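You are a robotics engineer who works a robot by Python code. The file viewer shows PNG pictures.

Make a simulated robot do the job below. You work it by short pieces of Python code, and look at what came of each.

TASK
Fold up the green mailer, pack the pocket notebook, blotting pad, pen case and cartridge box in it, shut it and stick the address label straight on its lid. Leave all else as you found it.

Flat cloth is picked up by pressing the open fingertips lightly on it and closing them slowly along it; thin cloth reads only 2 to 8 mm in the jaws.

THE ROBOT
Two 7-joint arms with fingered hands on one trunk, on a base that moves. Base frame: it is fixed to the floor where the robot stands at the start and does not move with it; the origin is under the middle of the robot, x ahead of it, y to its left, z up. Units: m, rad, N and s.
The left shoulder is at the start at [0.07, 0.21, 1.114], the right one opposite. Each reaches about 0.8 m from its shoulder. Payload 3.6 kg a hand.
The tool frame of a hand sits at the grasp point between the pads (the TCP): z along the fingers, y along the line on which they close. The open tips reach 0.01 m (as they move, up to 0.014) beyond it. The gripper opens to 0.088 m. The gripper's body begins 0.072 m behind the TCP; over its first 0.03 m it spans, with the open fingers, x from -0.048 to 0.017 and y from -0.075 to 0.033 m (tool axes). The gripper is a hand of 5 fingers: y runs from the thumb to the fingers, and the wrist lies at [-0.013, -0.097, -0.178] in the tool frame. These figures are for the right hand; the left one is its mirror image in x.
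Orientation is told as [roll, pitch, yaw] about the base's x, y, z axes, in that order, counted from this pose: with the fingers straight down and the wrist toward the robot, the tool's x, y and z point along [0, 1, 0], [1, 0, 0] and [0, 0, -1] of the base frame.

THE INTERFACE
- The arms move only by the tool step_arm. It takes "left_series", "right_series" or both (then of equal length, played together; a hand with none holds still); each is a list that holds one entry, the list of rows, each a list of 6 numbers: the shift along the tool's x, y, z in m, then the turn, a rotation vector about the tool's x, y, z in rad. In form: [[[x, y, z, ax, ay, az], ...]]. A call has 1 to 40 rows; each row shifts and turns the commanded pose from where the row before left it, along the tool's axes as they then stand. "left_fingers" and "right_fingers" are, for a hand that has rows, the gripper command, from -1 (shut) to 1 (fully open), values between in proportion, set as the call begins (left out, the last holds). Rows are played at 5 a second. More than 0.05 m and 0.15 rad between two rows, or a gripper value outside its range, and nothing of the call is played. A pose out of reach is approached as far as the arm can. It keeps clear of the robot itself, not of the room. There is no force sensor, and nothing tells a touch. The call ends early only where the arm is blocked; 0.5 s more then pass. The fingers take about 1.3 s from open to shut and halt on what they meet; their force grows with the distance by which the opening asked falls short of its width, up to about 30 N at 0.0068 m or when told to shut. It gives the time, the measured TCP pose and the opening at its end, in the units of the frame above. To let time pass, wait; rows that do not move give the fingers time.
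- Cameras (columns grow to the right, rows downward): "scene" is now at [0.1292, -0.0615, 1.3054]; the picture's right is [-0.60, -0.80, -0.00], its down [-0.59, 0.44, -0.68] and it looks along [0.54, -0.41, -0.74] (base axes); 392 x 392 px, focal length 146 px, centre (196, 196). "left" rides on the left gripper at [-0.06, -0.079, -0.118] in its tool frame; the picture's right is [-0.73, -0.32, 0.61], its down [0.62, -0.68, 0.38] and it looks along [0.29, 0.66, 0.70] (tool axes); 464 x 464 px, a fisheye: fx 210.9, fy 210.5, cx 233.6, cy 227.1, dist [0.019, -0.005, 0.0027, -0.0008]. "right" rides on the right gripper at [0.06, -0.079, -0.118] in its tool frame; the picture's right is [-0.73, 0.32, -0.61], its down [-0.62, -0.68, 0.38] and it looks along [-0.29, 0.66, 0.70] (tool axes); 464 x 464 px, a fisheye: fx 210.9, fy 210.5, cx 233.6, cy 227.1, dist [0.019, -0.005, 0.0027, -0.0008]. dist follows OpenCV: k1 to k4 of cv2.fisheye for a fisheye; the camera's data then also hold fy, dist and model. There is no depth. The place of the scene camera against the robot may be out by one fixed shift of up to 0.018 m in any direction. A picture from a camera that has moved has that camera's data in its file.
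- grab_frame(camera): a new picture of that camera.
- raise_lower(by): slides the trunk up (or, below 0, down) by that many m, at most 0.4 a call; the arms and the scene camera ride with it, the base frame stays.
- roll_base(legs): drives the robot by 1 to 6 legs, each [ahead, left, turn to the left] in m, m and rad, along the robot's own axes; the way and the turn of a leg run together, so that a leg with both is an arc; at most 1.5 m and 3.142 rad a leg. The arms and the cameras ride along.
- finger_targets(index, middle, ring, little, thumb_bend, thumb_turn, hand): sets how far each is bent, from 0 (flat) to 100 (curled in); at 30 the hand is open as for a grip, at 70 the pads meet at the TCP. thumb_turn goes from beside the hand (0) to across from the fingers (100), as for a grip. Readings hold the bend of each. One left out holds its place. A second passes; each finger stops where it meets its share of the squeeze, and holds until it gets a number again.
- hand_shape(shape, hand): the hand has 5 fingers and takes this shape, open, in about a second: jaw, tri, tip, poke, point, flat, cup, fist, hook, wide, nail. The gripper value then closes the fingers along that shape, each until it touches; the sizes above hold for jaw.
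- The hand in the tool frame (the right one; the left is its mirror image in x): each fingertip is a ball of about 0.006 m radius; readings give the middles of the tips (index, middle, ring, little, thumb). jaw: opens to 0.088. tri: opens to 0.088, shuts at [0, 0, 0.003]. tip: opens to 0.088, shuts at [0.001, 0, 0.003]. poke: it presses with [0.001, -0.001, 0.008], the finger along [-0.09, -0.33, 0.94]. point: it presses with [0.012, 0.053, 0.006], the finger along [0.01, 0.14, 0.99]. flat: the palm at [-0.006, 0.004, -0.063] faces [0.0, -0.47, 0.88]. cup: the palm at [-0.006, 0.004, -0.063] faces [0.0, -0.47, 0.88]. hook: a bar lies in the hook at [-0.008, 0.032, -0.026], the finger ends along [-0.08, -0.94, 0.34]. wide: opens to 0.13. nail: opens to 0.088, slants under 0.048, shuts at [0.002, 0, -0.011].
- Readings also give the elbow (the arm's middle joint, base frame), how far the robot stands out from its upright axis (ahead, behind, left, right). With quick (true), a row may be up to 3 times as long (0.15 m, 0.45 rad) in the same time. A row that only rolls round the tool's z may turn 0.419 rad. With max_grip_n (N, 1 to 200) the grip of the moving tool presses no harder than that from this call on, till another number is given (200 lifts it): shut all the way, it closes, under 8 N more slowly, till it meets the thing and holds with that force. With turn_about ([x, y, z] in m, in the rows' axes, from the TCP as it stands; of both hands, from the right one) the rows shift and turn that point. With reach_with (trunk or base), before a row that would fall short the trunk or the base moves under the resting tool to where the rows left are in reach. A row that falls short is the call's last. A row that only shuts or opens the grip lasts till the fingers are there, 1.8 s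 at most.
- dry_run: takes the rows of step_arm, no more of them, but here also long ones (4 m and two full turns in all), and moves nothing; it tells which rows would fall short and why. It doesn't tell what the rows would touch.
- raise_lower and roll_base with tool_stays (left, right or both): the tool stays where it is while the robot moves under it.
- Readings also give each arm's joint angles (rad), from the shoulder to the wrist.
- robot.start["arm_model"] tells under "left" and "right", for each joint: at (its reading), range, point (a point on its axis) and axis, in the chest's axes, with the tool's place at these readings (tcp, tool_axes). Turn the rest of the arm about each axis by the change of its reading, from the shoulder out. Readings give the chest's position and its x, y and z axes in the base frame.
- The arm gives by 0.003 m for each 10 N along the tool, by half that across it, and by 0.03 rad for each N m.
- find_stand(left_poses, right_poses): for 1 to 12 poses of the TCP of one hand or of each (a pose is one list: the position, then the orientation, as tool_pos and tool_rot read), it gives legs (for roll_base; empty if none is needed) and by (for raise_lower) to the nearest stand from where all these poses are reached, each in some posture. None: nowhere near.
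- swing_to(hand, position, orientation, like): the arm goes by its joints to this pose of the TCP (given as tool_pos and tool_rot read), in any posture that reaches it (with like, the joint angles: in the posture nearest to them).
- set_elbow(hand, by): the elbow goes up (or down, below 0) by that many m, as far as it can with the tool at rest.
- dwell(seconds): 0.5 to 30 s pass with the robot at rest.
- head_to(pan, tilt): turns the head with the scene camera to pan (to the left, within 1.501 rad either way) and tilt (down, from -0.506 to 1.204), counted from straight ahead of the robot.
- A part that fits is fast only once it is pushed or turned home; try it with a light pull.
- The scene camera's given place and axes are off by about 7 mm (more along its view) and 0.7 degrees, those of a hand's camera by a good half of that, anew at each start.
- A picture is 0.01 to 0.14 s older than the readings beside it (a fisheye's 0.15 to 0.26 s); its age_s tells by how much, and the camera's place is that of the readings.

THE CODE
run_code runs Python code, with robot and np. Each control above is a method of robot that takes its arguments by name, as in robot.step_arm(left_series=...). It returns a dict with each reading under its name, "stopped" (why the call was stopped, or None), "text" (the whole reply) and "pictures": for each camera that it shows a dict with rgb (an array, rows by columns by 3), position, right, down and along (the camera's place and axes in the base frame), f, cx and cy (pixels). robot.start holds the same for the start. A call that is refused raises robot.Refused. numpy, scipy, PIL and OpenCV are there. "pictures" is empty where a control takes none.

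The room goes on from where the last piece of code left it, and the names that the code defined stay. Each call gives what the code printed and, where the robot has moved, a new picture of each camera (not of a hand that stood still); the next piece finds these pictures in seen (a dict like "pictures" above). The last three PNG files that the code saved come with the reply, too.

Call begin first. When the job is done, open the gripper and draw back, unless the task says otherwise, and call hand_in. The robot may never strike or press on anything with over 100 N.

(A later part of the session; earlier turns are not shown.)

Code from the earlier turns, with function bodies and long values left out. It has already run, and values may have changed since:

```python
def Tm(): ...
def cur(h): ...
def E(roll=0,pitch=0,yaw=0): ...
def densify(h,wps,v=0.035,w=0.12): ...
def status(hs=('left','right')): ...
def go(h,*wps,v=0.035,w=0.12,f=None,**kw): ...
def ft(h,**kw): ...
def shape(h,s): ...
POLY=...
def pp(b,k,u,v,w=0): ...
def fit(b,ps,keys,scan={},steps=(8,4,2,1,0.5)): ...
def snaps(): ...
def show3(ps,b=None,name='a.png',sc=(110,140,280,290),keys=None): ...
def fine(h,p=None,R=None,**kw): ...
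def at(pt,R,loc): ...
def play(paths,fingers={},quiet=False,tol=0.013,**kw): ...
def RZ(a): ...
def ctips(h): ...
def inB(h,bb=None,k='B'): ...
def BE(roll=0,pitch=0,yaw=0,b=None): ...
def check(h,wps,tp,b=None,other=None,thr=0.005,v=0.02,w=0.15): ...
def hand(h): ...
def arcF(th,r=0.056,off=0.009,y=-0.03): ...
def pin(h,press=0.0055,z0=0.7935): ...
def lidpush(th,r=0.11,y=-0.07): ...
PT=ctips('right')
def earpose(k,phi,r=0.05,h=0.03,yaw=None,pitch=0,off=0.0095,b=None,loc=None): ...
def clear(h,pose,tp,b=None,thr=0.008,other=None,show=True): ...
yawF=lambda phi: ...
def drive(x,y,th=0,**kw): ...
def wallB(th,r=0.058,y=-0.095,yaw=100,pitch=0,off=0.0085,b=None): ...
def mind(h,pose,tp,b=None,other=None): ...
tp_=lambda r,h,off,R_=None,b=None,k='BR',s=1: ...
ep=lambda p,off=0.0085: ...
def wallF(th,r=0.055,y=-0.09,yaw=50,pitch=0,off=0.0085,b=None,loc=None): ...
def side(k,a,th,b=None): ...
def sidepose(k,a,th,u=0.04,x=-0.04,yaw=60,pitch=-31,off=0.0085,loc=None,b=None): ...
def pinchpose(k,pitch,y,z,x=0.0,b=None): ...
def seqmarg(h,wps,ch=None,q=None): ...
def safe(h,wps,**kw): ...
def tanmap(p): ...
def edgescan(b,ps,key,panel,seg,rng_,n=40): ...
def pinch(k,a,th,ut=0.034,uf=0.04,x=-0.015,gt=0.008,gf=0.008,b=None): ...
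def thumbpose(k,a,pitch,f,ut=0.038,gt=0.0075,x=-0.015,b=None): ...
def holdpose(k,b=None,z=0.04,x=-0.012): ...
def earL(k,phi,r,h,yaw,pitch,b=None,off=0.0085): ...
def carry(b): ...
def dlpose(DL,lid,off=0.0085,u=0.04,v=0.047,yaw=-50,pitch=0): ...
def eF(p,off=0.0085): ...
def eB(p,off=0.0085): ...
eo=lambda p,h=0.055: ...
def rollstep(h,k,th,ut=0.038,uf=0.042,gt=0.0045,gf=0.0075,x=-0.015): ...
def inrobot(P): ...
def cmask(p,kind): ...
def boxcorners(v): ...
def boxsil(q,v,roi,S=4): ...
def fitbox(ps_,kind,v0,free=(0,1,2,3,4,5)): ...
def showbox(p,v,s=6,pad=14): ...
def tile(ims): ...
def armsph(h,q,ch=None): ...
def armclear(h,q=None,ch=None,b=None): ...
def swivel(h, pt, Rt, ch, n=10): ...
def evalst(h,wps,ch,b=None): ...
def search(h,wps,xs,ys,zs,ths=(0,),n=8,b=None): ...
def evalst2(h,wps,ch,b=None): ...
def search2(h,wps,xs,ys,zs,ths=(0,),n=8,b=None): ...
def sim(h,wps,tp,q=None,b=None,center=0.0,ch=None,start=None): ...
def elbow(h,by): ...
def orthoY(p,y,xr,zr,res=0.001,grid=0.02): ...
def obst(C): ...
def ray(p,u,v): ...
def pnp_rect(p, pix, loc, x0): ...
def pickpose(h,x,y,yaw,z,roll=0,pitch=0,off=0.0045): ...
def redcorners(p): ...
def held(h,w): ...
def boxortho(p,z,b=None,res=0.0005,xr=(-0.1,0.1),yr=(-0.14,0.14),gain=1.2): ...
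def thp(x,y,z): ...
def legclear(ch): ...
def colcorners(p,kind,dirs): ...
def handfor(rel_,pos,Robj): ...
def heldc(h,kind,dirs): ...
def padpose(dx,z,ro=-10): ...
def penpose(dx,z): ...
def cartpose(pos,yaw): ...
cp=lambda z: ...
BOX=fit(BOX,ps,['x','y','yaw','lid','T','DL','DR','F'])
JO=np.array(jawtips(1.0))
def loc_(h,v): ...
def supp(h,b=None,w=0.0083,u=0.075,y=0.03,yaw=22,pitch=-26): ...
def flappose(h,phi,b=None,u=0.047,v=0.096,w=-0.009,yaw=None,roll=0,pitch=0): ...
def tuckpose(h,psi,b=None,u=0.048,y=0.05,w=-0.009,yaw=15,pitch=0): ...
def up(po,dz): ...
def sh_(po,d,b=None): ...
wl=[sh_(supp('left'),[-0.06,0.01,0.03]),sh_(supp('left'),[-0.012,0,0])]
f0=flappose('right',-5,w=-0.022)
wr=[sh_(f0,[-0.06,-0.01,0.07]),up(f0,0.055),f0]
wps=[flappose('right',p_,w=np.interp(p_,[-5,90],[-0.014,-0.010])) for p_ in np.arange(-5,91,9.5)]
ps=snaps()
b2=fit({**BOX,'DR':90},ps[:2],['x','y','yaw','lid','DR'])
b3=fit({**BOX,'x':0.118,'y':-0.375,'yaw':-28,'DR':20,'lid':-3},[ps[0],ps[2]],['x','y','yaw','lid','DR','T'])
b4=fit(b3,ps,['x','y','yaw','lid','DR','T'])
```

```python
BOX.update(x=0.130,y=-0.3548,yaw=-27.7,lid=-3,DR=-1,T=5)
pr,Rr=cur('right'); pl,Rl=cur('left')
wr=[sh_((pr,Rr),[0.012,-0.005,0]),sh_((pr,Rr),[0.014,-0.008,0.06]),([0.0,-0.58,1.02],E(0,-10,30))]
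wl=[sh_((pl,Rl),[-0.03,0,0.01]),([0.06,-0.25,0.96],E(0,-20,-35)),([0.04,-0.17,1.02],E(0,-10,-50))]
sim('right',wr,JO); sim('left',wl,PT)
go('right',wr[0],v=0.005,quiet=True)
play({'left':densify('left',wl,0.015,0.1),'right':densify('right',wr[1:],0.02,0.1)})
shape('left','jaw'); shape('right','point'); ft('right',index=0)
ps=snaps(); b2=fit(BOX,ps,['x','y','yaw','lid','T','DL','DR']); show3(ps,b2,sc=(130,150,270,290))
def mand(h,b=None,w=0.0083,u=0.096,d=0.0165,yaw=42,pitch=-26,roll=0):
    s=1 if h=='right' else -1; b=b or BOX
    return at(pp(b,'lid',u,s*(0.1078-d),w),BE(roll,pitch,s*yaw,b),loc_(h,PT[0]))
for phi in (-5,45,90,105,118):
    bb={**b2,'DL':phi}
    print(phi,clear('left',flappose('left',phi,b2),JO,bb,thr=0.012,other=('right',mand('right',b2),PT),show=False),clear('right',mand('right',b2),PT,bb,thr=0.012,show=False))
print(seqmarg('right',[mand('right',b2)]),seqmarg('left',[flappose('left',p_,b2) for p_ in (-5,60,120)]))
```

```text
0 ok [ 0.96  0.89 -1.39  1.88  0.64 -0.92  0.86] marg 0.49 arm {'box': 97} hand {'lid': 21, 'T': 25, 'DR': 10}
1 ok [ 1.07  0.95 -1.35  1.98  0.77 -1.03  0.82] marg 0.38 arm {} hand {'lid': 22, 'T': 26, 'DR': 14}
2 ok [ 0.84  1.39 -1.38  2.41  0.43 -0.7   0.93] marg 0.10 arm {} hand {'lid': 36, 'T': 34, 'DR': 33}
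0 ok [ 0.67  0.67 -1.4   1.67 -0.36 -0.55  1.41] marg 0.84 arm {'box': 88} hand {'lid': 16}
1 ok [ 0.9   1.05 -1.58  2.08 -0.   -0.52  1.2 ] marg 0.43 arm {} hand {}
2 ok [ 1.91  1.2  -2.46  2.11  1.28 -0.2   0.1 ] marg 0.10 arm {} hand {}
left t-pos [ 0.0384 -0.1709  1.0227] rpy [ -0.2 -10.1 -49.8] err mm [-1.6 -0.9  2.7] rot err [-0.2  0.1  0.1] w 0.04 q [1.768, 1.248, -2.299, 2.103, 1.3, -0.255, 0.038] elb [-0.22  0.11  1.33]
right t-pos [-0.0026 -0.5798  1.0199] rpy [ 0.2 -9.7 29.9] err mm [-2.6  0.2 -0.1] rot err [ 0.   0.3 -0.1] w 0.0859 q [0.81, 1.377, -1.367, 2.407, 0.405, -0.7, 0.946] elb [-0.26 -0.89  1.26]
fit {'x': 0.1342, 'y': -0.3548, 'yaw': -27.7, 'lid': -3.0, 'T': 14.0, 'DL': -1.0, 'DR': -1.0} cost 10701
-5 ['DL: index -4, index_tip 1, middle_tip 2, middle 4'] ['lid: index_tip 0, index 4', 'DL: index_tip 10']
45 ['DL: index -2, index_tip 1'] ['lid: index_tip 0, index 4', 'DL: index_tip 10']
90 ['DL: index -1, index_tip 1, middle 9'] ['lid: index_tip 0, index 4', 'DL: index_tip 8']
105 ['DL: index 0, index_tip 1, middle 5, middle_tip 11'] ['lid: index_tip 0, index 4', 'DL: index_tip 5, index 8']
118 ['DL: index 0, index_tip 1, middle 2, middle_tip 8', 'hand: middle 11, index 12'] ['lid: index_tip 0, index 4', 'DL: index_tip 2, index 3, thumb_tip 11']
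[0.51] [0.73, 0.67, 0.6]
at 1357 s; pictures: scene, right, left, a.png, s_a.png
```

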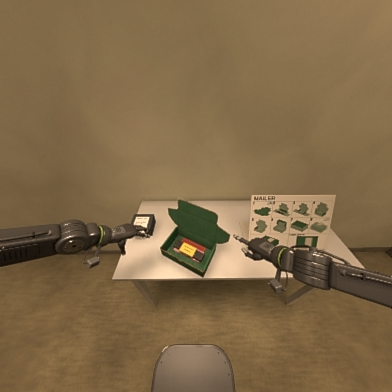

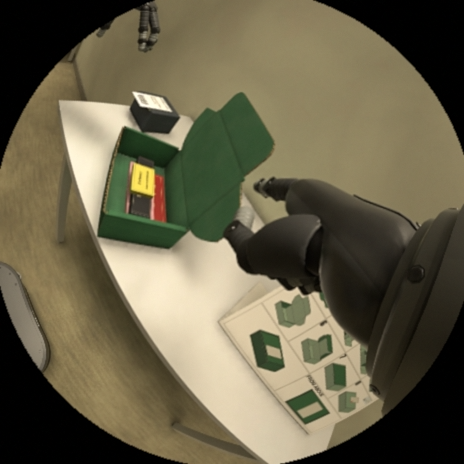

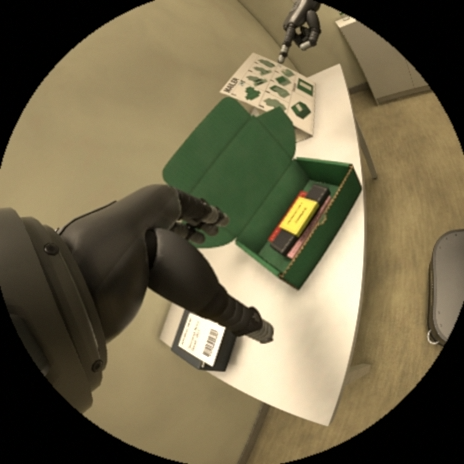

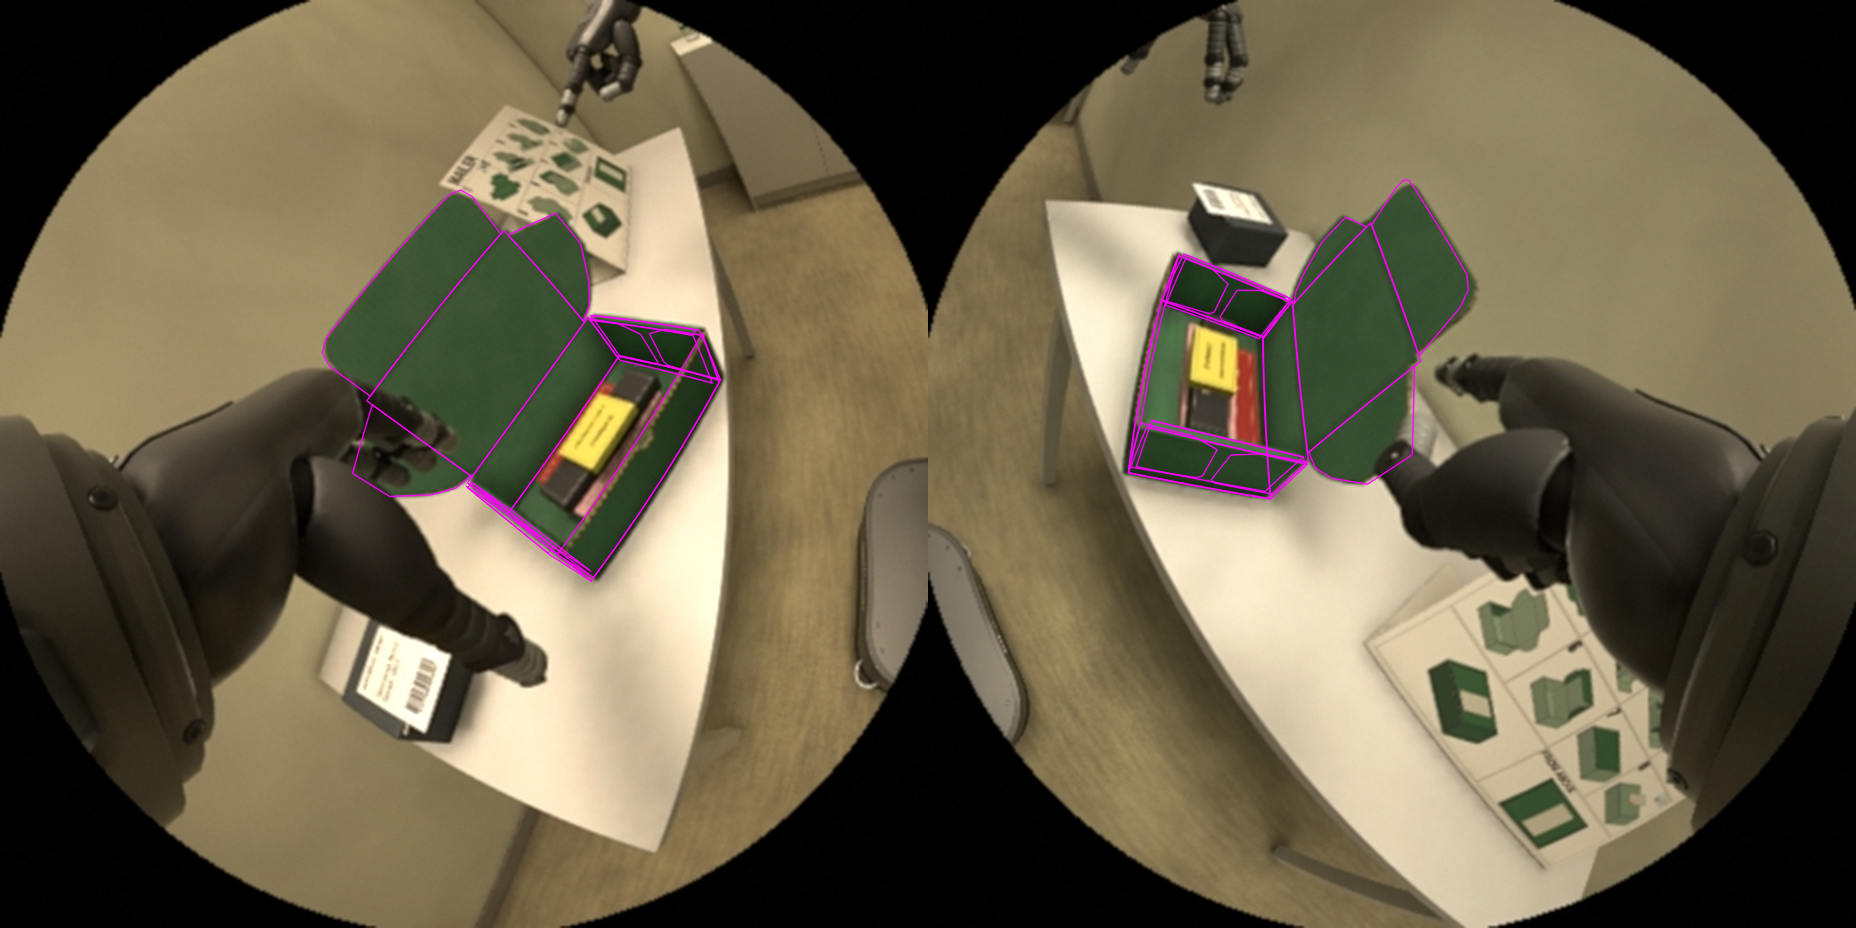

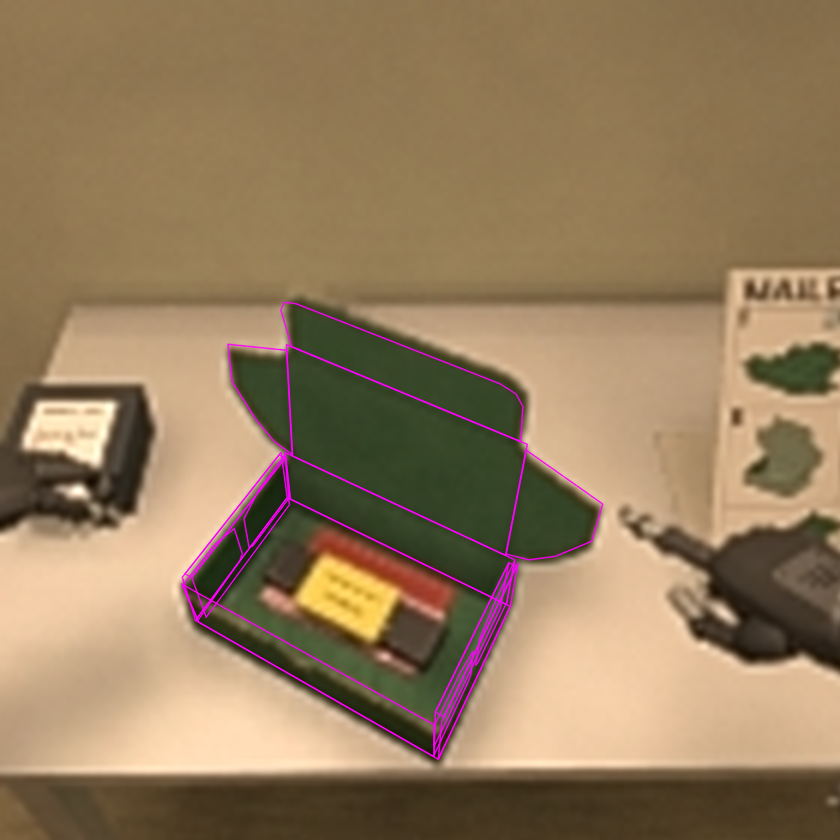

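```python
BOX.update(x=0.132,y=-0.3548,yaw=-27.7,lid=-3,DR=-1,DL=-1,T=5)
wr=[([-0.0,-0.47,0.97],E(0,-22,18)),sh_(mand('right'),[-0.05,-0.035,0.01]),sh_(mand('right'),[-0.012,-0.003,0])]
f0=flappose('left',-1,w=-0.022,u=0.05)
wl=[sh_(f0,[-0.05,0.02,0.07]),up(f0,0.055),f0]
sim('right',wr,PT); sim('left',wl,JO)
play({'left':densify('left',wl,0.02,0.1),'right':densify('right',wr,0.02,0.1)}); fine('left'); fine('right')
go('right',mand('right'),v=0.004); print(inB('right',BOX,'lid')[0],inB('left',BOX,'DL').round(4))
wps=[flappose('left',p_,w=-0.013,u=0.05) for p_ in np.arange(0,31,10)]
go('left',*wps,v=0.006,w=0.1)
ps=snaps(); b2=fit({**BOX,'DL':25},ps,['x','y','yaw','lid','DL']); show3(ps,b2,sc=(130,150,270,290))
```

```text
0 ok [ 0.52  0.89 -1.39  2.31 -0.34 -1.12  1.36] marg 0.11 arm {} hand {}
1 ok [ 0.63  0.32 -1.37  1.6  -0.4  -1.01  1.4 ] marg 0.26 arm {} hand {}
2 ok [ 0.69  0.23 -1.35  1.37 -0.37 -0.88  1.42] marg 0.44 arm {'box': 96} hand {'lid': 12, 'T': 39, 'DL': 20}
0 ok [ 1.64  0.68 -2.1   1.33  1.84 -0.47 -0.14] marg 0.29 arm {} hand {}
1 ok [ 1.54  0.5  -2.03  1.09  1.91 -0.51 -0.21] marg 0.49 arm {} hand {'DL': 30}
2 ok [ 1.4   0.44 -1.98  0.96  1.95 -0.46 -0.33] marg 0.55 arm {'box': 92} hand {'lid': 39, 'DL': 8}
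left t-pos [ 0.258  -0.2287  0.954 ] rpy [ -0.1   0.1 -37.4] err mm [-2.1  0.2  2.3] rot err [-0.   0.2  0.3] w 0.0865 q [1.395, 0.483, -1.909, 1.012, 1.824, -0.494, -0.246] elb [-0.06 -0.05  1.25]
right t-pos [ 0.1633 -0.3269  0.902 ] rpy [  0.3 -26.   14.2] err mm [-4.   3.4  2.7] rot err [ 0.3  0.1 -0. ] w 0.0402 q [0.702, 0.232, -1.353, 1.417, -0.351, -0.92, 1.395] elb [-0.13 -0.64  1.09]
right t-pos [ 0.1812 -0.3346  0.8978] rpy [  0.2 -26.   14.2] err mm [ 1.9 -1.4 -1.5] rot err [ 0.2  0.  -0.1] w 0.0401 q [0.717, 0.229, -1.339, 1.353, -0.34, -0.86, 1.395] elb [-0.12 -0.64  1.09]
[0.096  0.0904 0.0052] [[ 0.0511 -0.0948 -0.0206]
 [ 0.0647 -0.0946 -0.0238]
 [ 0.0784 -0.0972 -0.0255]
 [ 0.0916 -0.1143 -0.0246]
 [ 0.0711 -0.0898  0.0767]]
left t-pos [ 0.2323 -0.2098  0.9534] rpy [ -0.2   0.  -42.8] err mm [ 1.3 -1.1 -0.8] rot err [-0.1  0.1 -0.1] w 0.0859 q [1.395, 0.597, -1.895, 1.145, 1.864, -0.501, -0.38] elb [-0.07 -0.02  1.26]
fit {'x': 0.1326, 'y': -0.3596, 'yaw': -26.35, 'lid': -3.5, 'DL': 31.0} cost 22866
at 1368 s; pictures: scene, right, left, a.png, s_a.png
```

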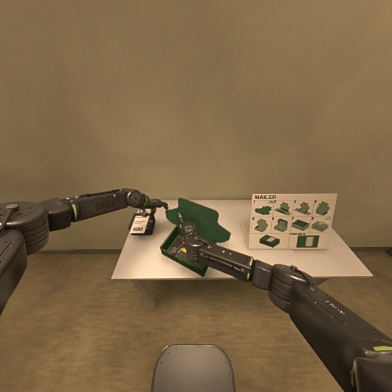

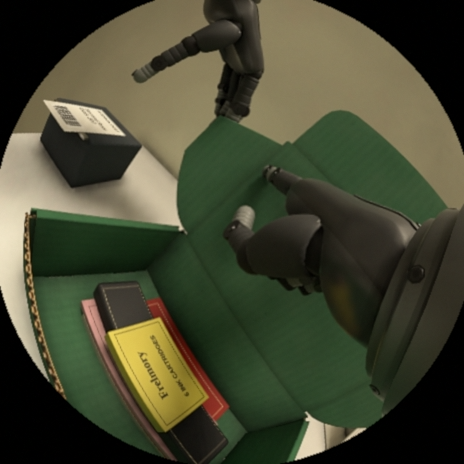

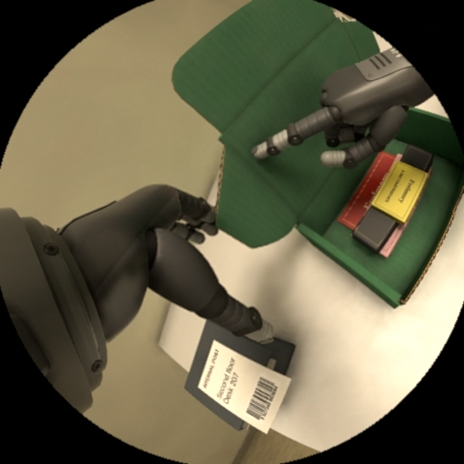

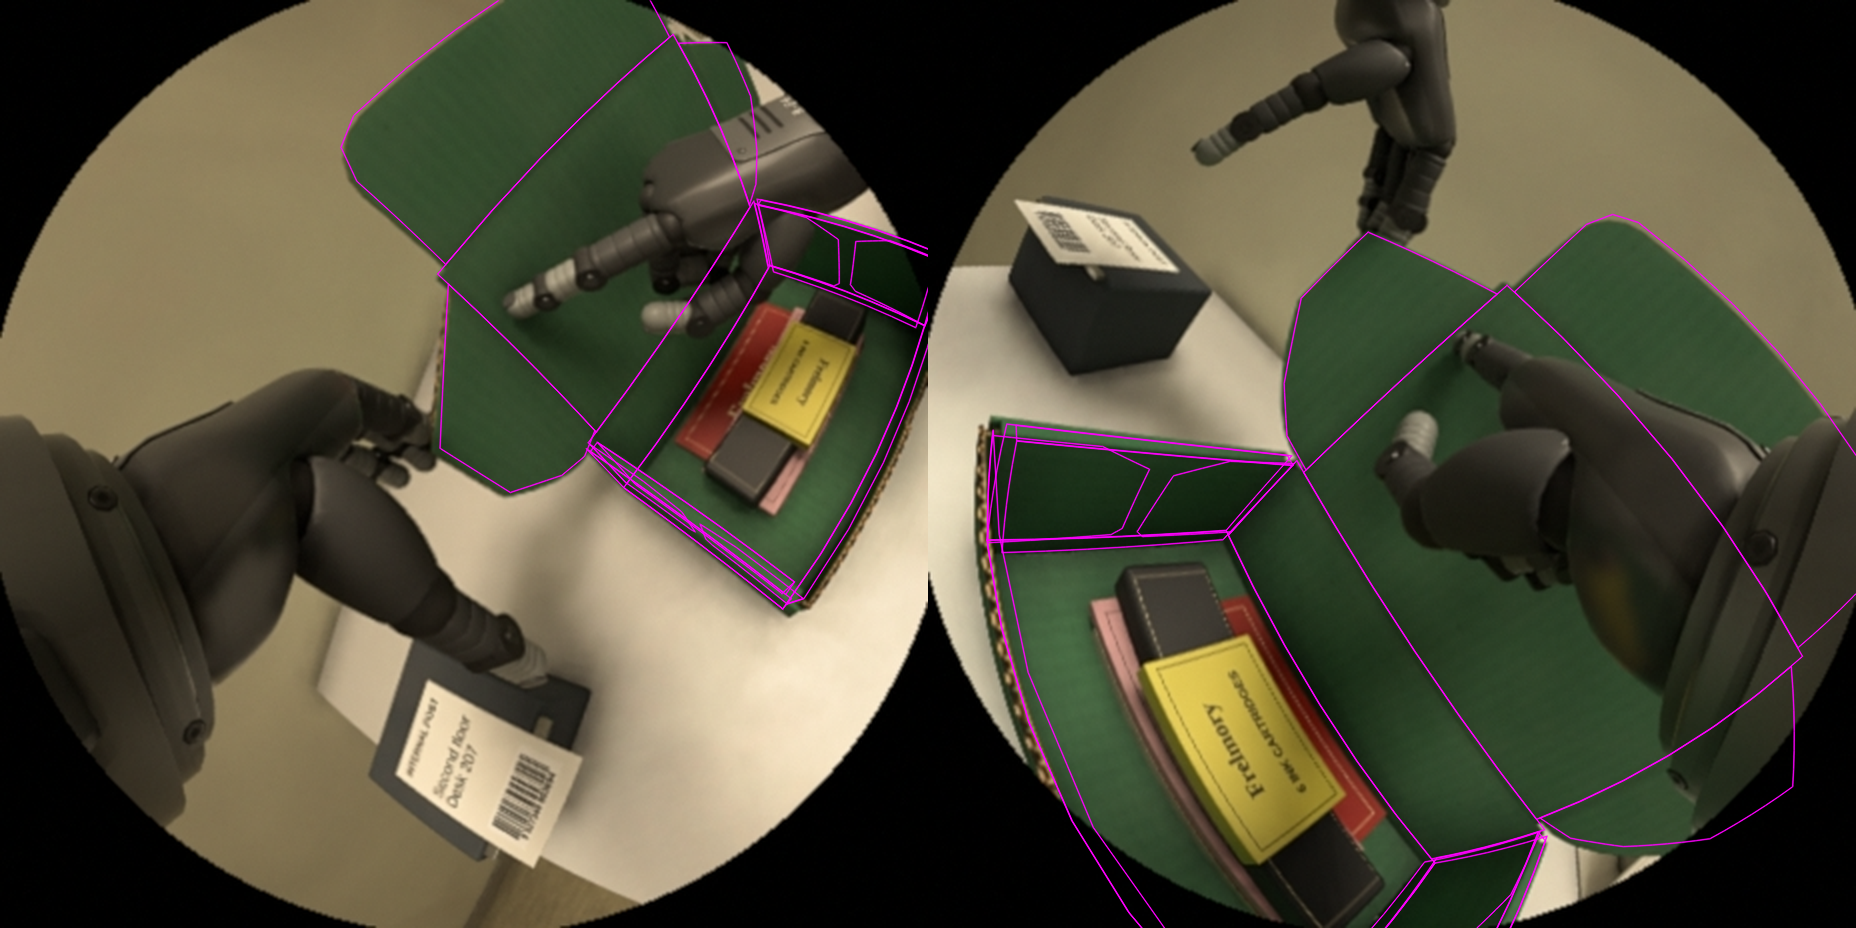

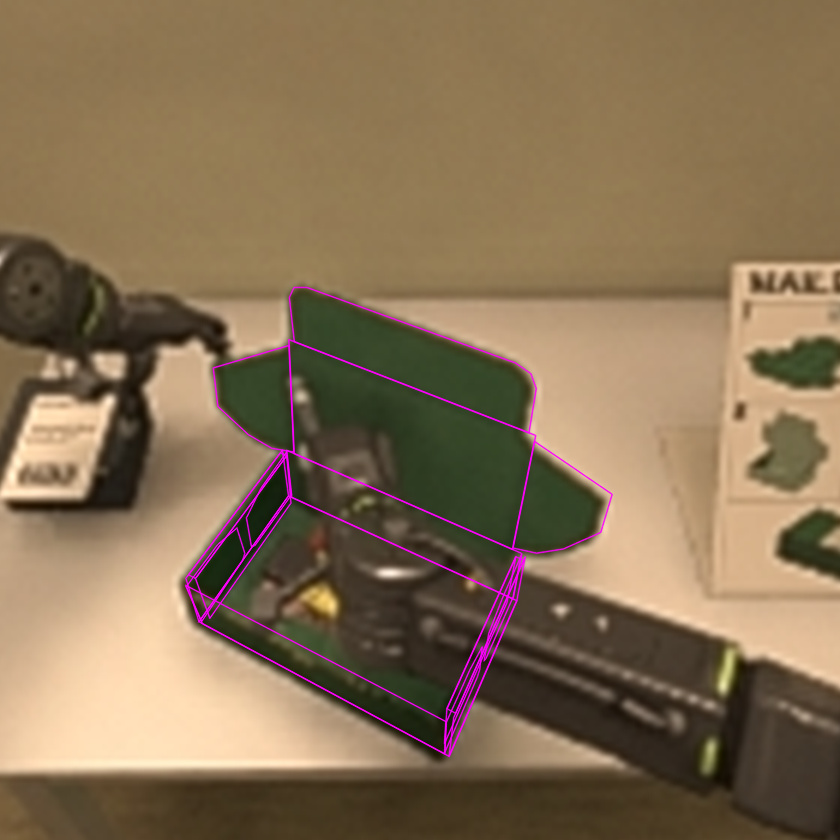

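```python
wps=[flappose('left',p_,w=-0.011,u=0.05) for p_ in np.arange(40,76,8.75)]
go('left',*wps,v=0.006,w=0.1)
ps=snaps(); b2=fit({**BOX,'DL':70},ps,['x','y','yaw','lid','DL']); show3(ps,b2,sc=(130,150,270,290)); print(inB('right',b2,'lid')[0],inB('left',b2,'DL').round(4))
```

```text
left t-pos [ 0.1993 -0.2132  0.9548] rpy [ -0.2  -0.1 -50.1] err mm [ 3.3 -0.  -1.6] rot err [-0.2  0.1  0.1] w 0.0876 q [1.391, 0.684, -1.878, 1.304, 1.84, -0.515, -0.454] elb [-0.09  0.    1.26]
fit {'x': 0.1332, 'y': -0.3794, 'yaw': -24.7, 'lid': -5.0, 'DL': 30.0} cost 21904
[0.0962 0.109  0.0164] [[ 0.0648 -0.0921  0.0212]
 [ 0.0719 -0.0923  0.0093]
 [ 0.0802 -0.0954 -0.0017]
 [ 0.09   -0.1128 -0.0098]
 [ 0.1487 -0.0845  0.074 ]]
at 1371 s; pictures: scene, right, left, a.png, s_a.png
```

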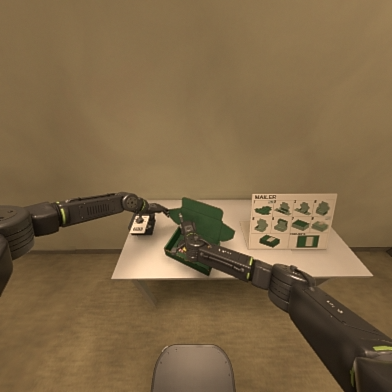

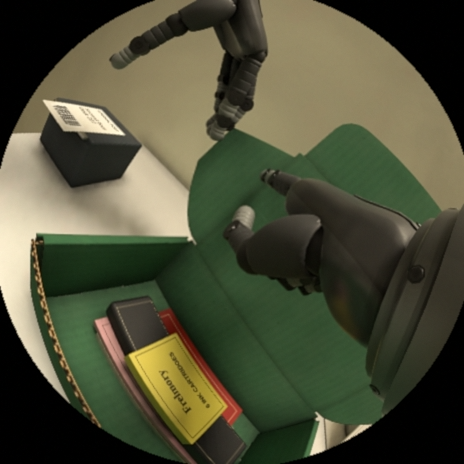

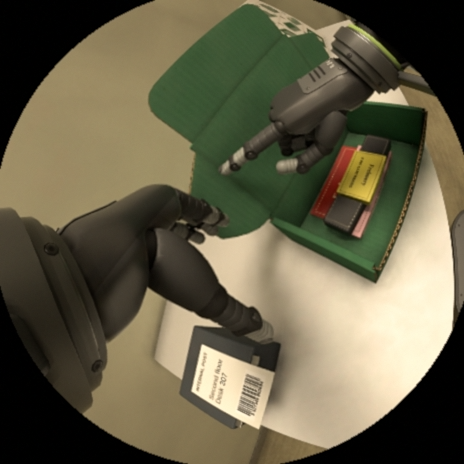

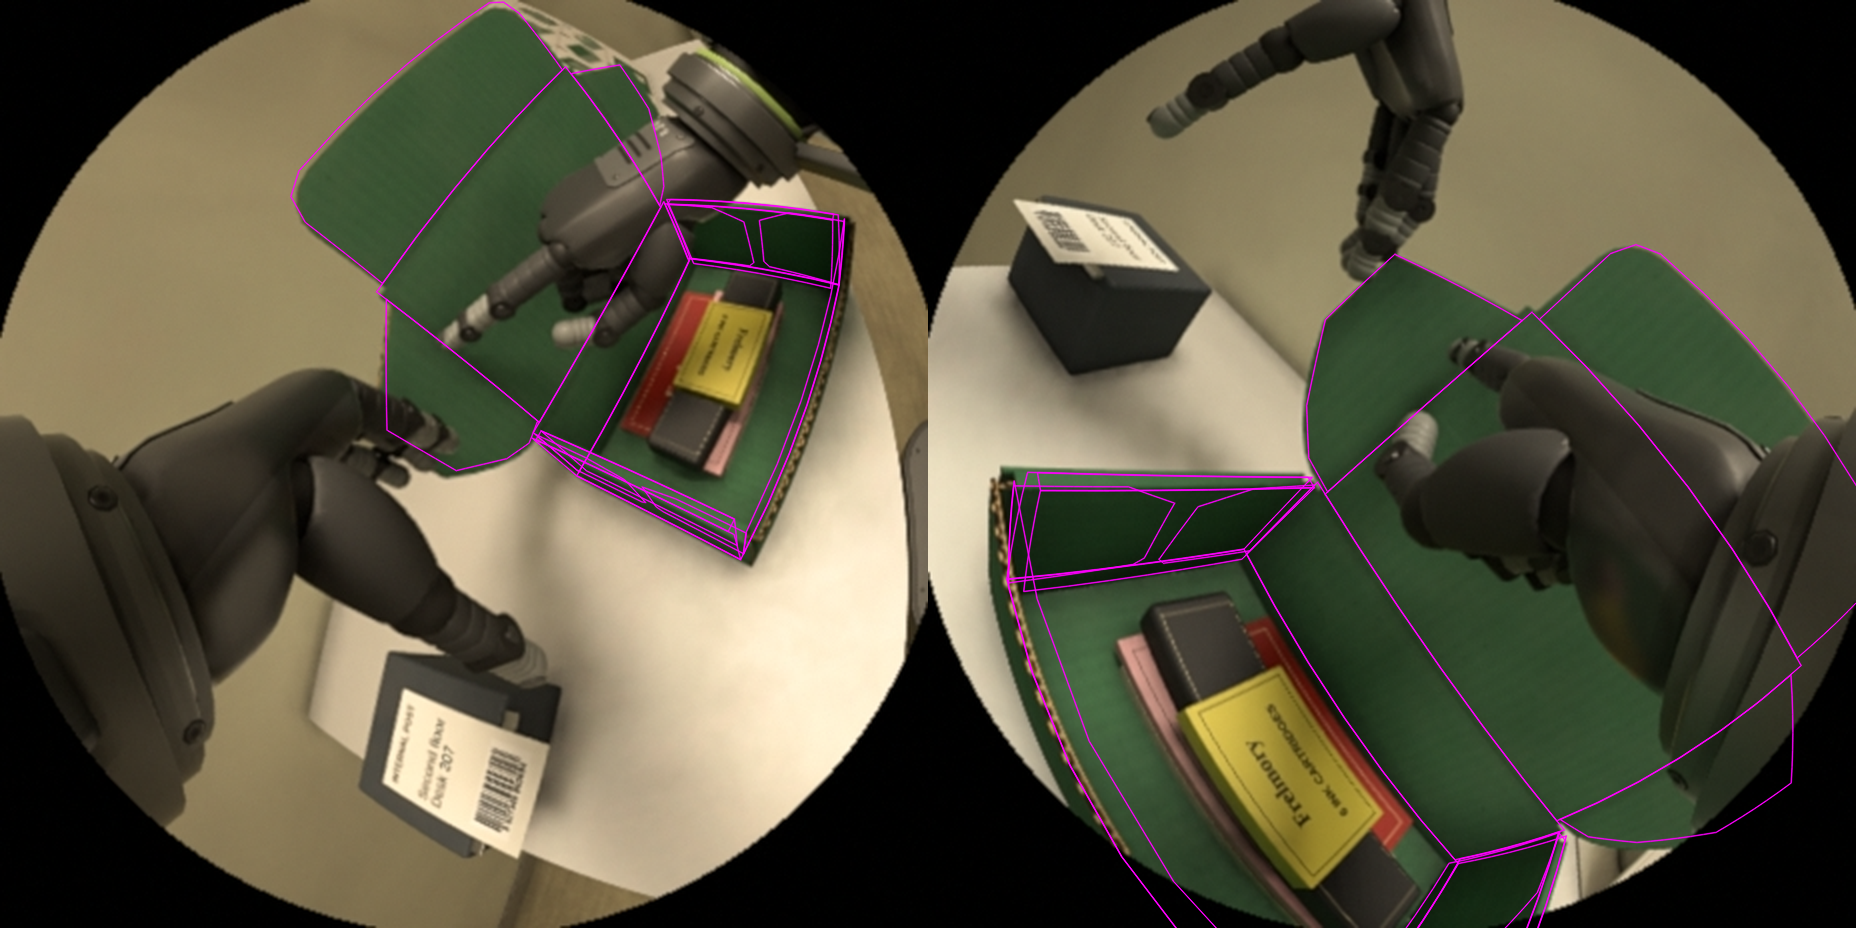

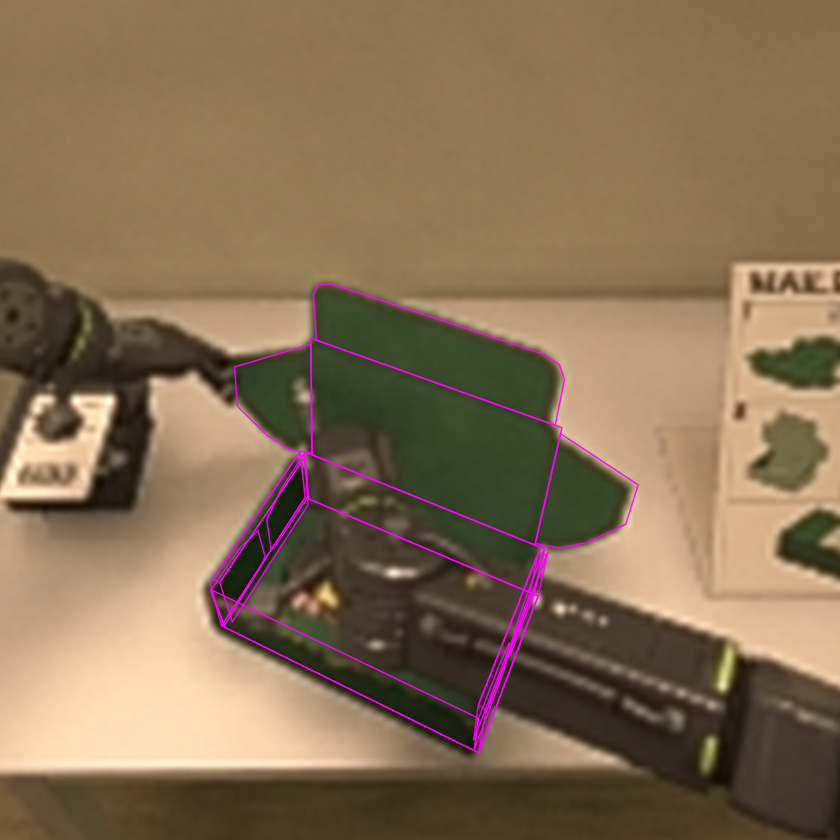

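```python
pl,Rl=cur('left')
go('left',sh_((pl,Rl),[-0.005,0.012,0]),sh_((pl,Rl),[0,0.02,0.06]),v=0.015,quiet=True)
pr,Rr=cur('right'); go('right',sh_((pr,Rr),[-0.02,-0.02,0]),v=0.008,quiet=True)
ps=snaps(); b2=fit({**b2,'x':0.129,'lid':-7},ps,['x','y','yaw','lid','DL','B']); show3(ps,b2,sc=(130,150,270,290))
```

```text
fit {'x': 0.1266, 'y': -0.3764, 'yaw': -24.25, 'lid': -7.0, 'DL': 15.0, 'B': 89.0} cost 17971
at 1374 s; pictures: scene, right, left, a.png, s_a.png
```

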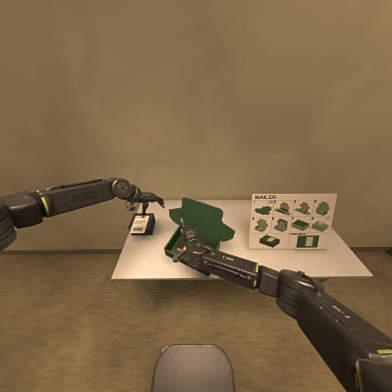

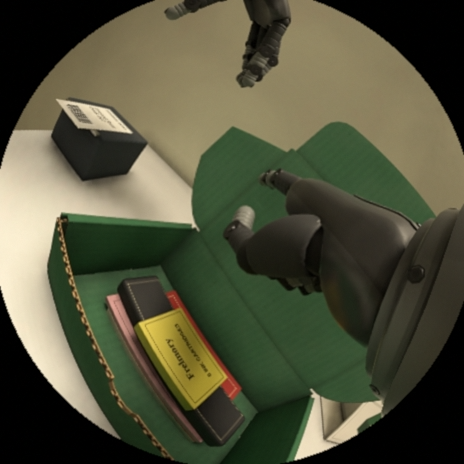

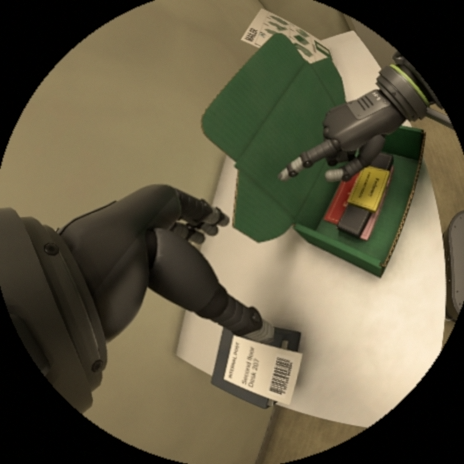

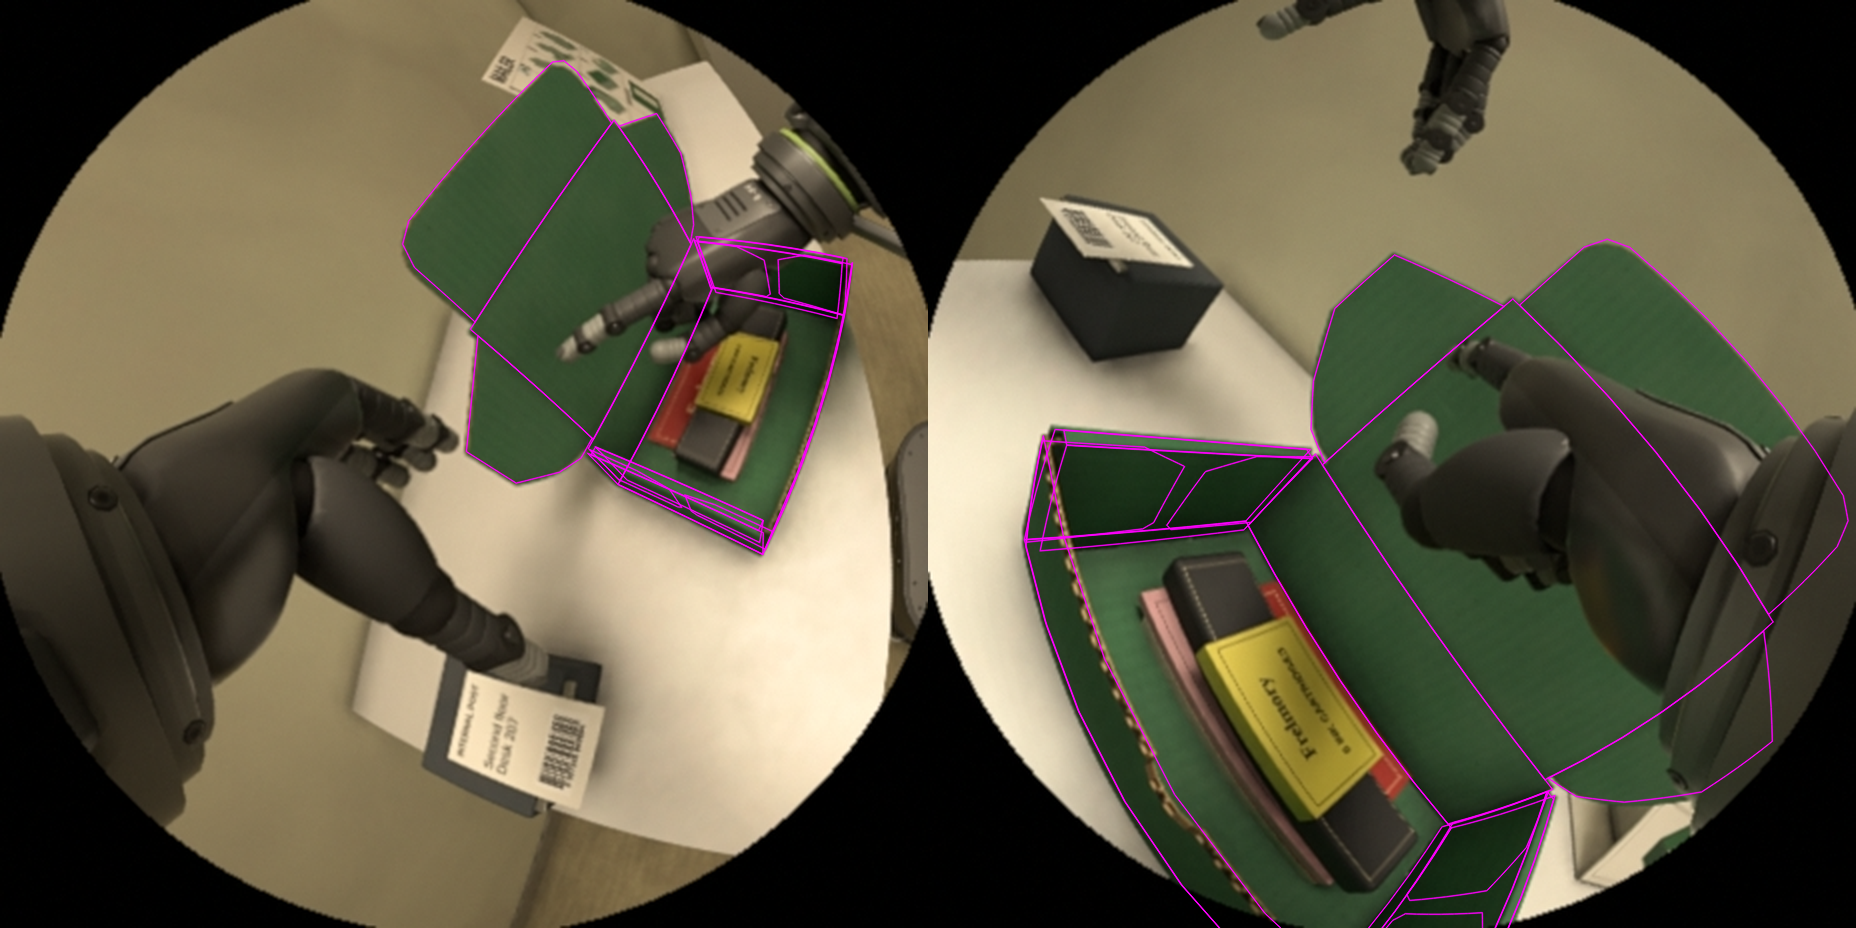

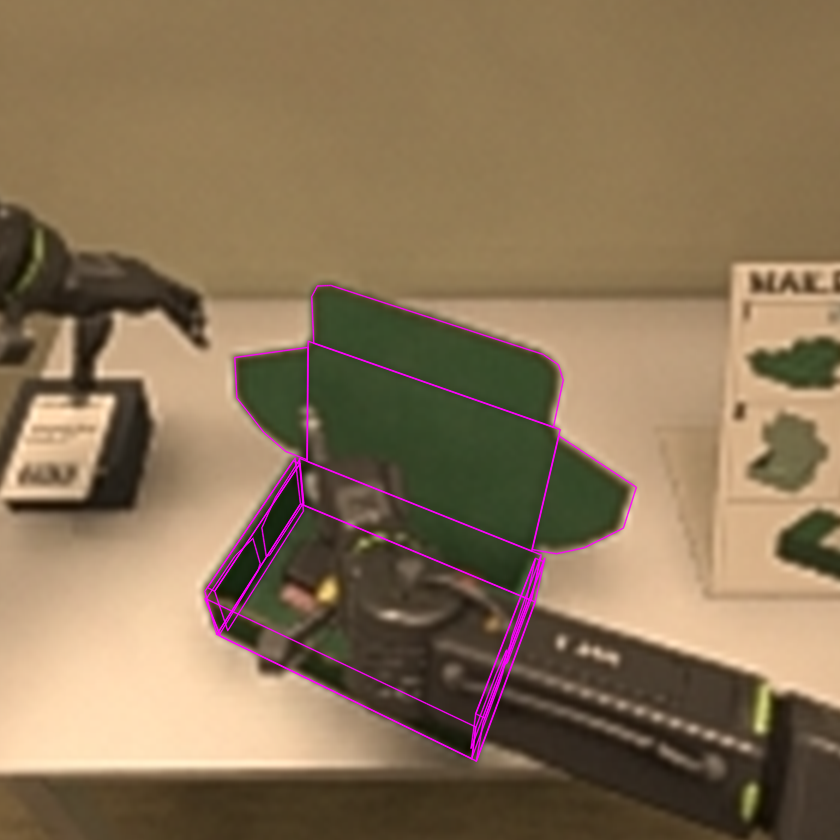

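```python
BOX.update(b2)
def mphi(h,phi,b=None,dw=0.0): return mand(h,b,d=0.0085*np.tan(np.radians(max(phi,0))/2),w=0.0083+dw)
def foldflap(h,phis,b=None,u=0.041,w=-0.0105):
    o='right' if h=='left' else 'left'
    play({h:[flappose(h,p_,b,u=u,w=w) for p_ in phis],o:[mphi(o,p_,b) for p_ in phis]})
f0=flappose('left',15,w=-0.022,u=0.041)
wl=[up(f0,0.06),f0]; sim('left',wl,JO)
go('left',*wl,v=0.015,quiet=True); fine('left')
go('right',mphi('right',15,dw=0.008),v=0.008,quiet=True); fine('right'); go('right',mphi('right',15),v=0.004,quiet=True); print(inB('right',BOX,'lid')[0])
go('left',flappose('left',15,u=0.041,w=-0.012),v=0.005,quiet=True)
foldflap('left',np.arange(20,66,7.5))
ps=snaps(); b2=fit({**BOX,'DL':65},ps,['x','y','yaw','lid','DL']); show3(ps,b2,sc=(130,150,270,290)); print(inB('right',b2,'lid')[0],inB('left',b2,'DL').round(4))
```

```text
0 ok [ 1.57  0.55 -2.    1.25  1.68 -0.52  0.04] marg 0.56 arm {} hand {'lid': 39, 'DL': 30}
1 ok [ 1.44  0.49 -2.    1.13  1.69 -0.44 -0.03] marg 0.56 arm {} hand {'lid': 35, 'DL': 6}
[0.0998 0.1063 0.0098]
left t-pos [ 0.1987 -0.2327  0.9594] rpy [  0.    0.  -44.7] err mm [-1.4  4.5  2.3] rot err [0.  0.  0.3] w 0.0855 q [1.47, 0.637, -2.005, 1.354, 1.681, -0.424, -0.129] elb [-0.08 -0.01  1.28]
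right t-pos [ 0.1823 -0.3462  0.8999] rpy [ -0.3 -26.4  17.8] err mm [-0.9 -1.5  0.7] rot err [-0.1 -0.4 -0.1] w 0.0426 q [0.724, 0.278, -1.347, 1.379, -0.328, -0.794, 1.372] elb [-0.12 -0.65  1.09]
fit {'x': 0.1317, 'y': -0.3824, 'yaw': -23.95, 'lid': -3.5, 'DL': 58.5} cost 22536
[0.1032 0.1044 0.0109] [[ 0.0526 -0.0978 -0.009 ]
 [ 0.0512 -0.0989 -0.0238]
 [ 0.0542 -0.1017 -0.0372]
 [ 0.0595 -0.1191 -0.0489]
 [ 0.1478 -0.0933  0.0044]]
at 1382 s; pictures: scene, right, left, a.png, s_a.png
```

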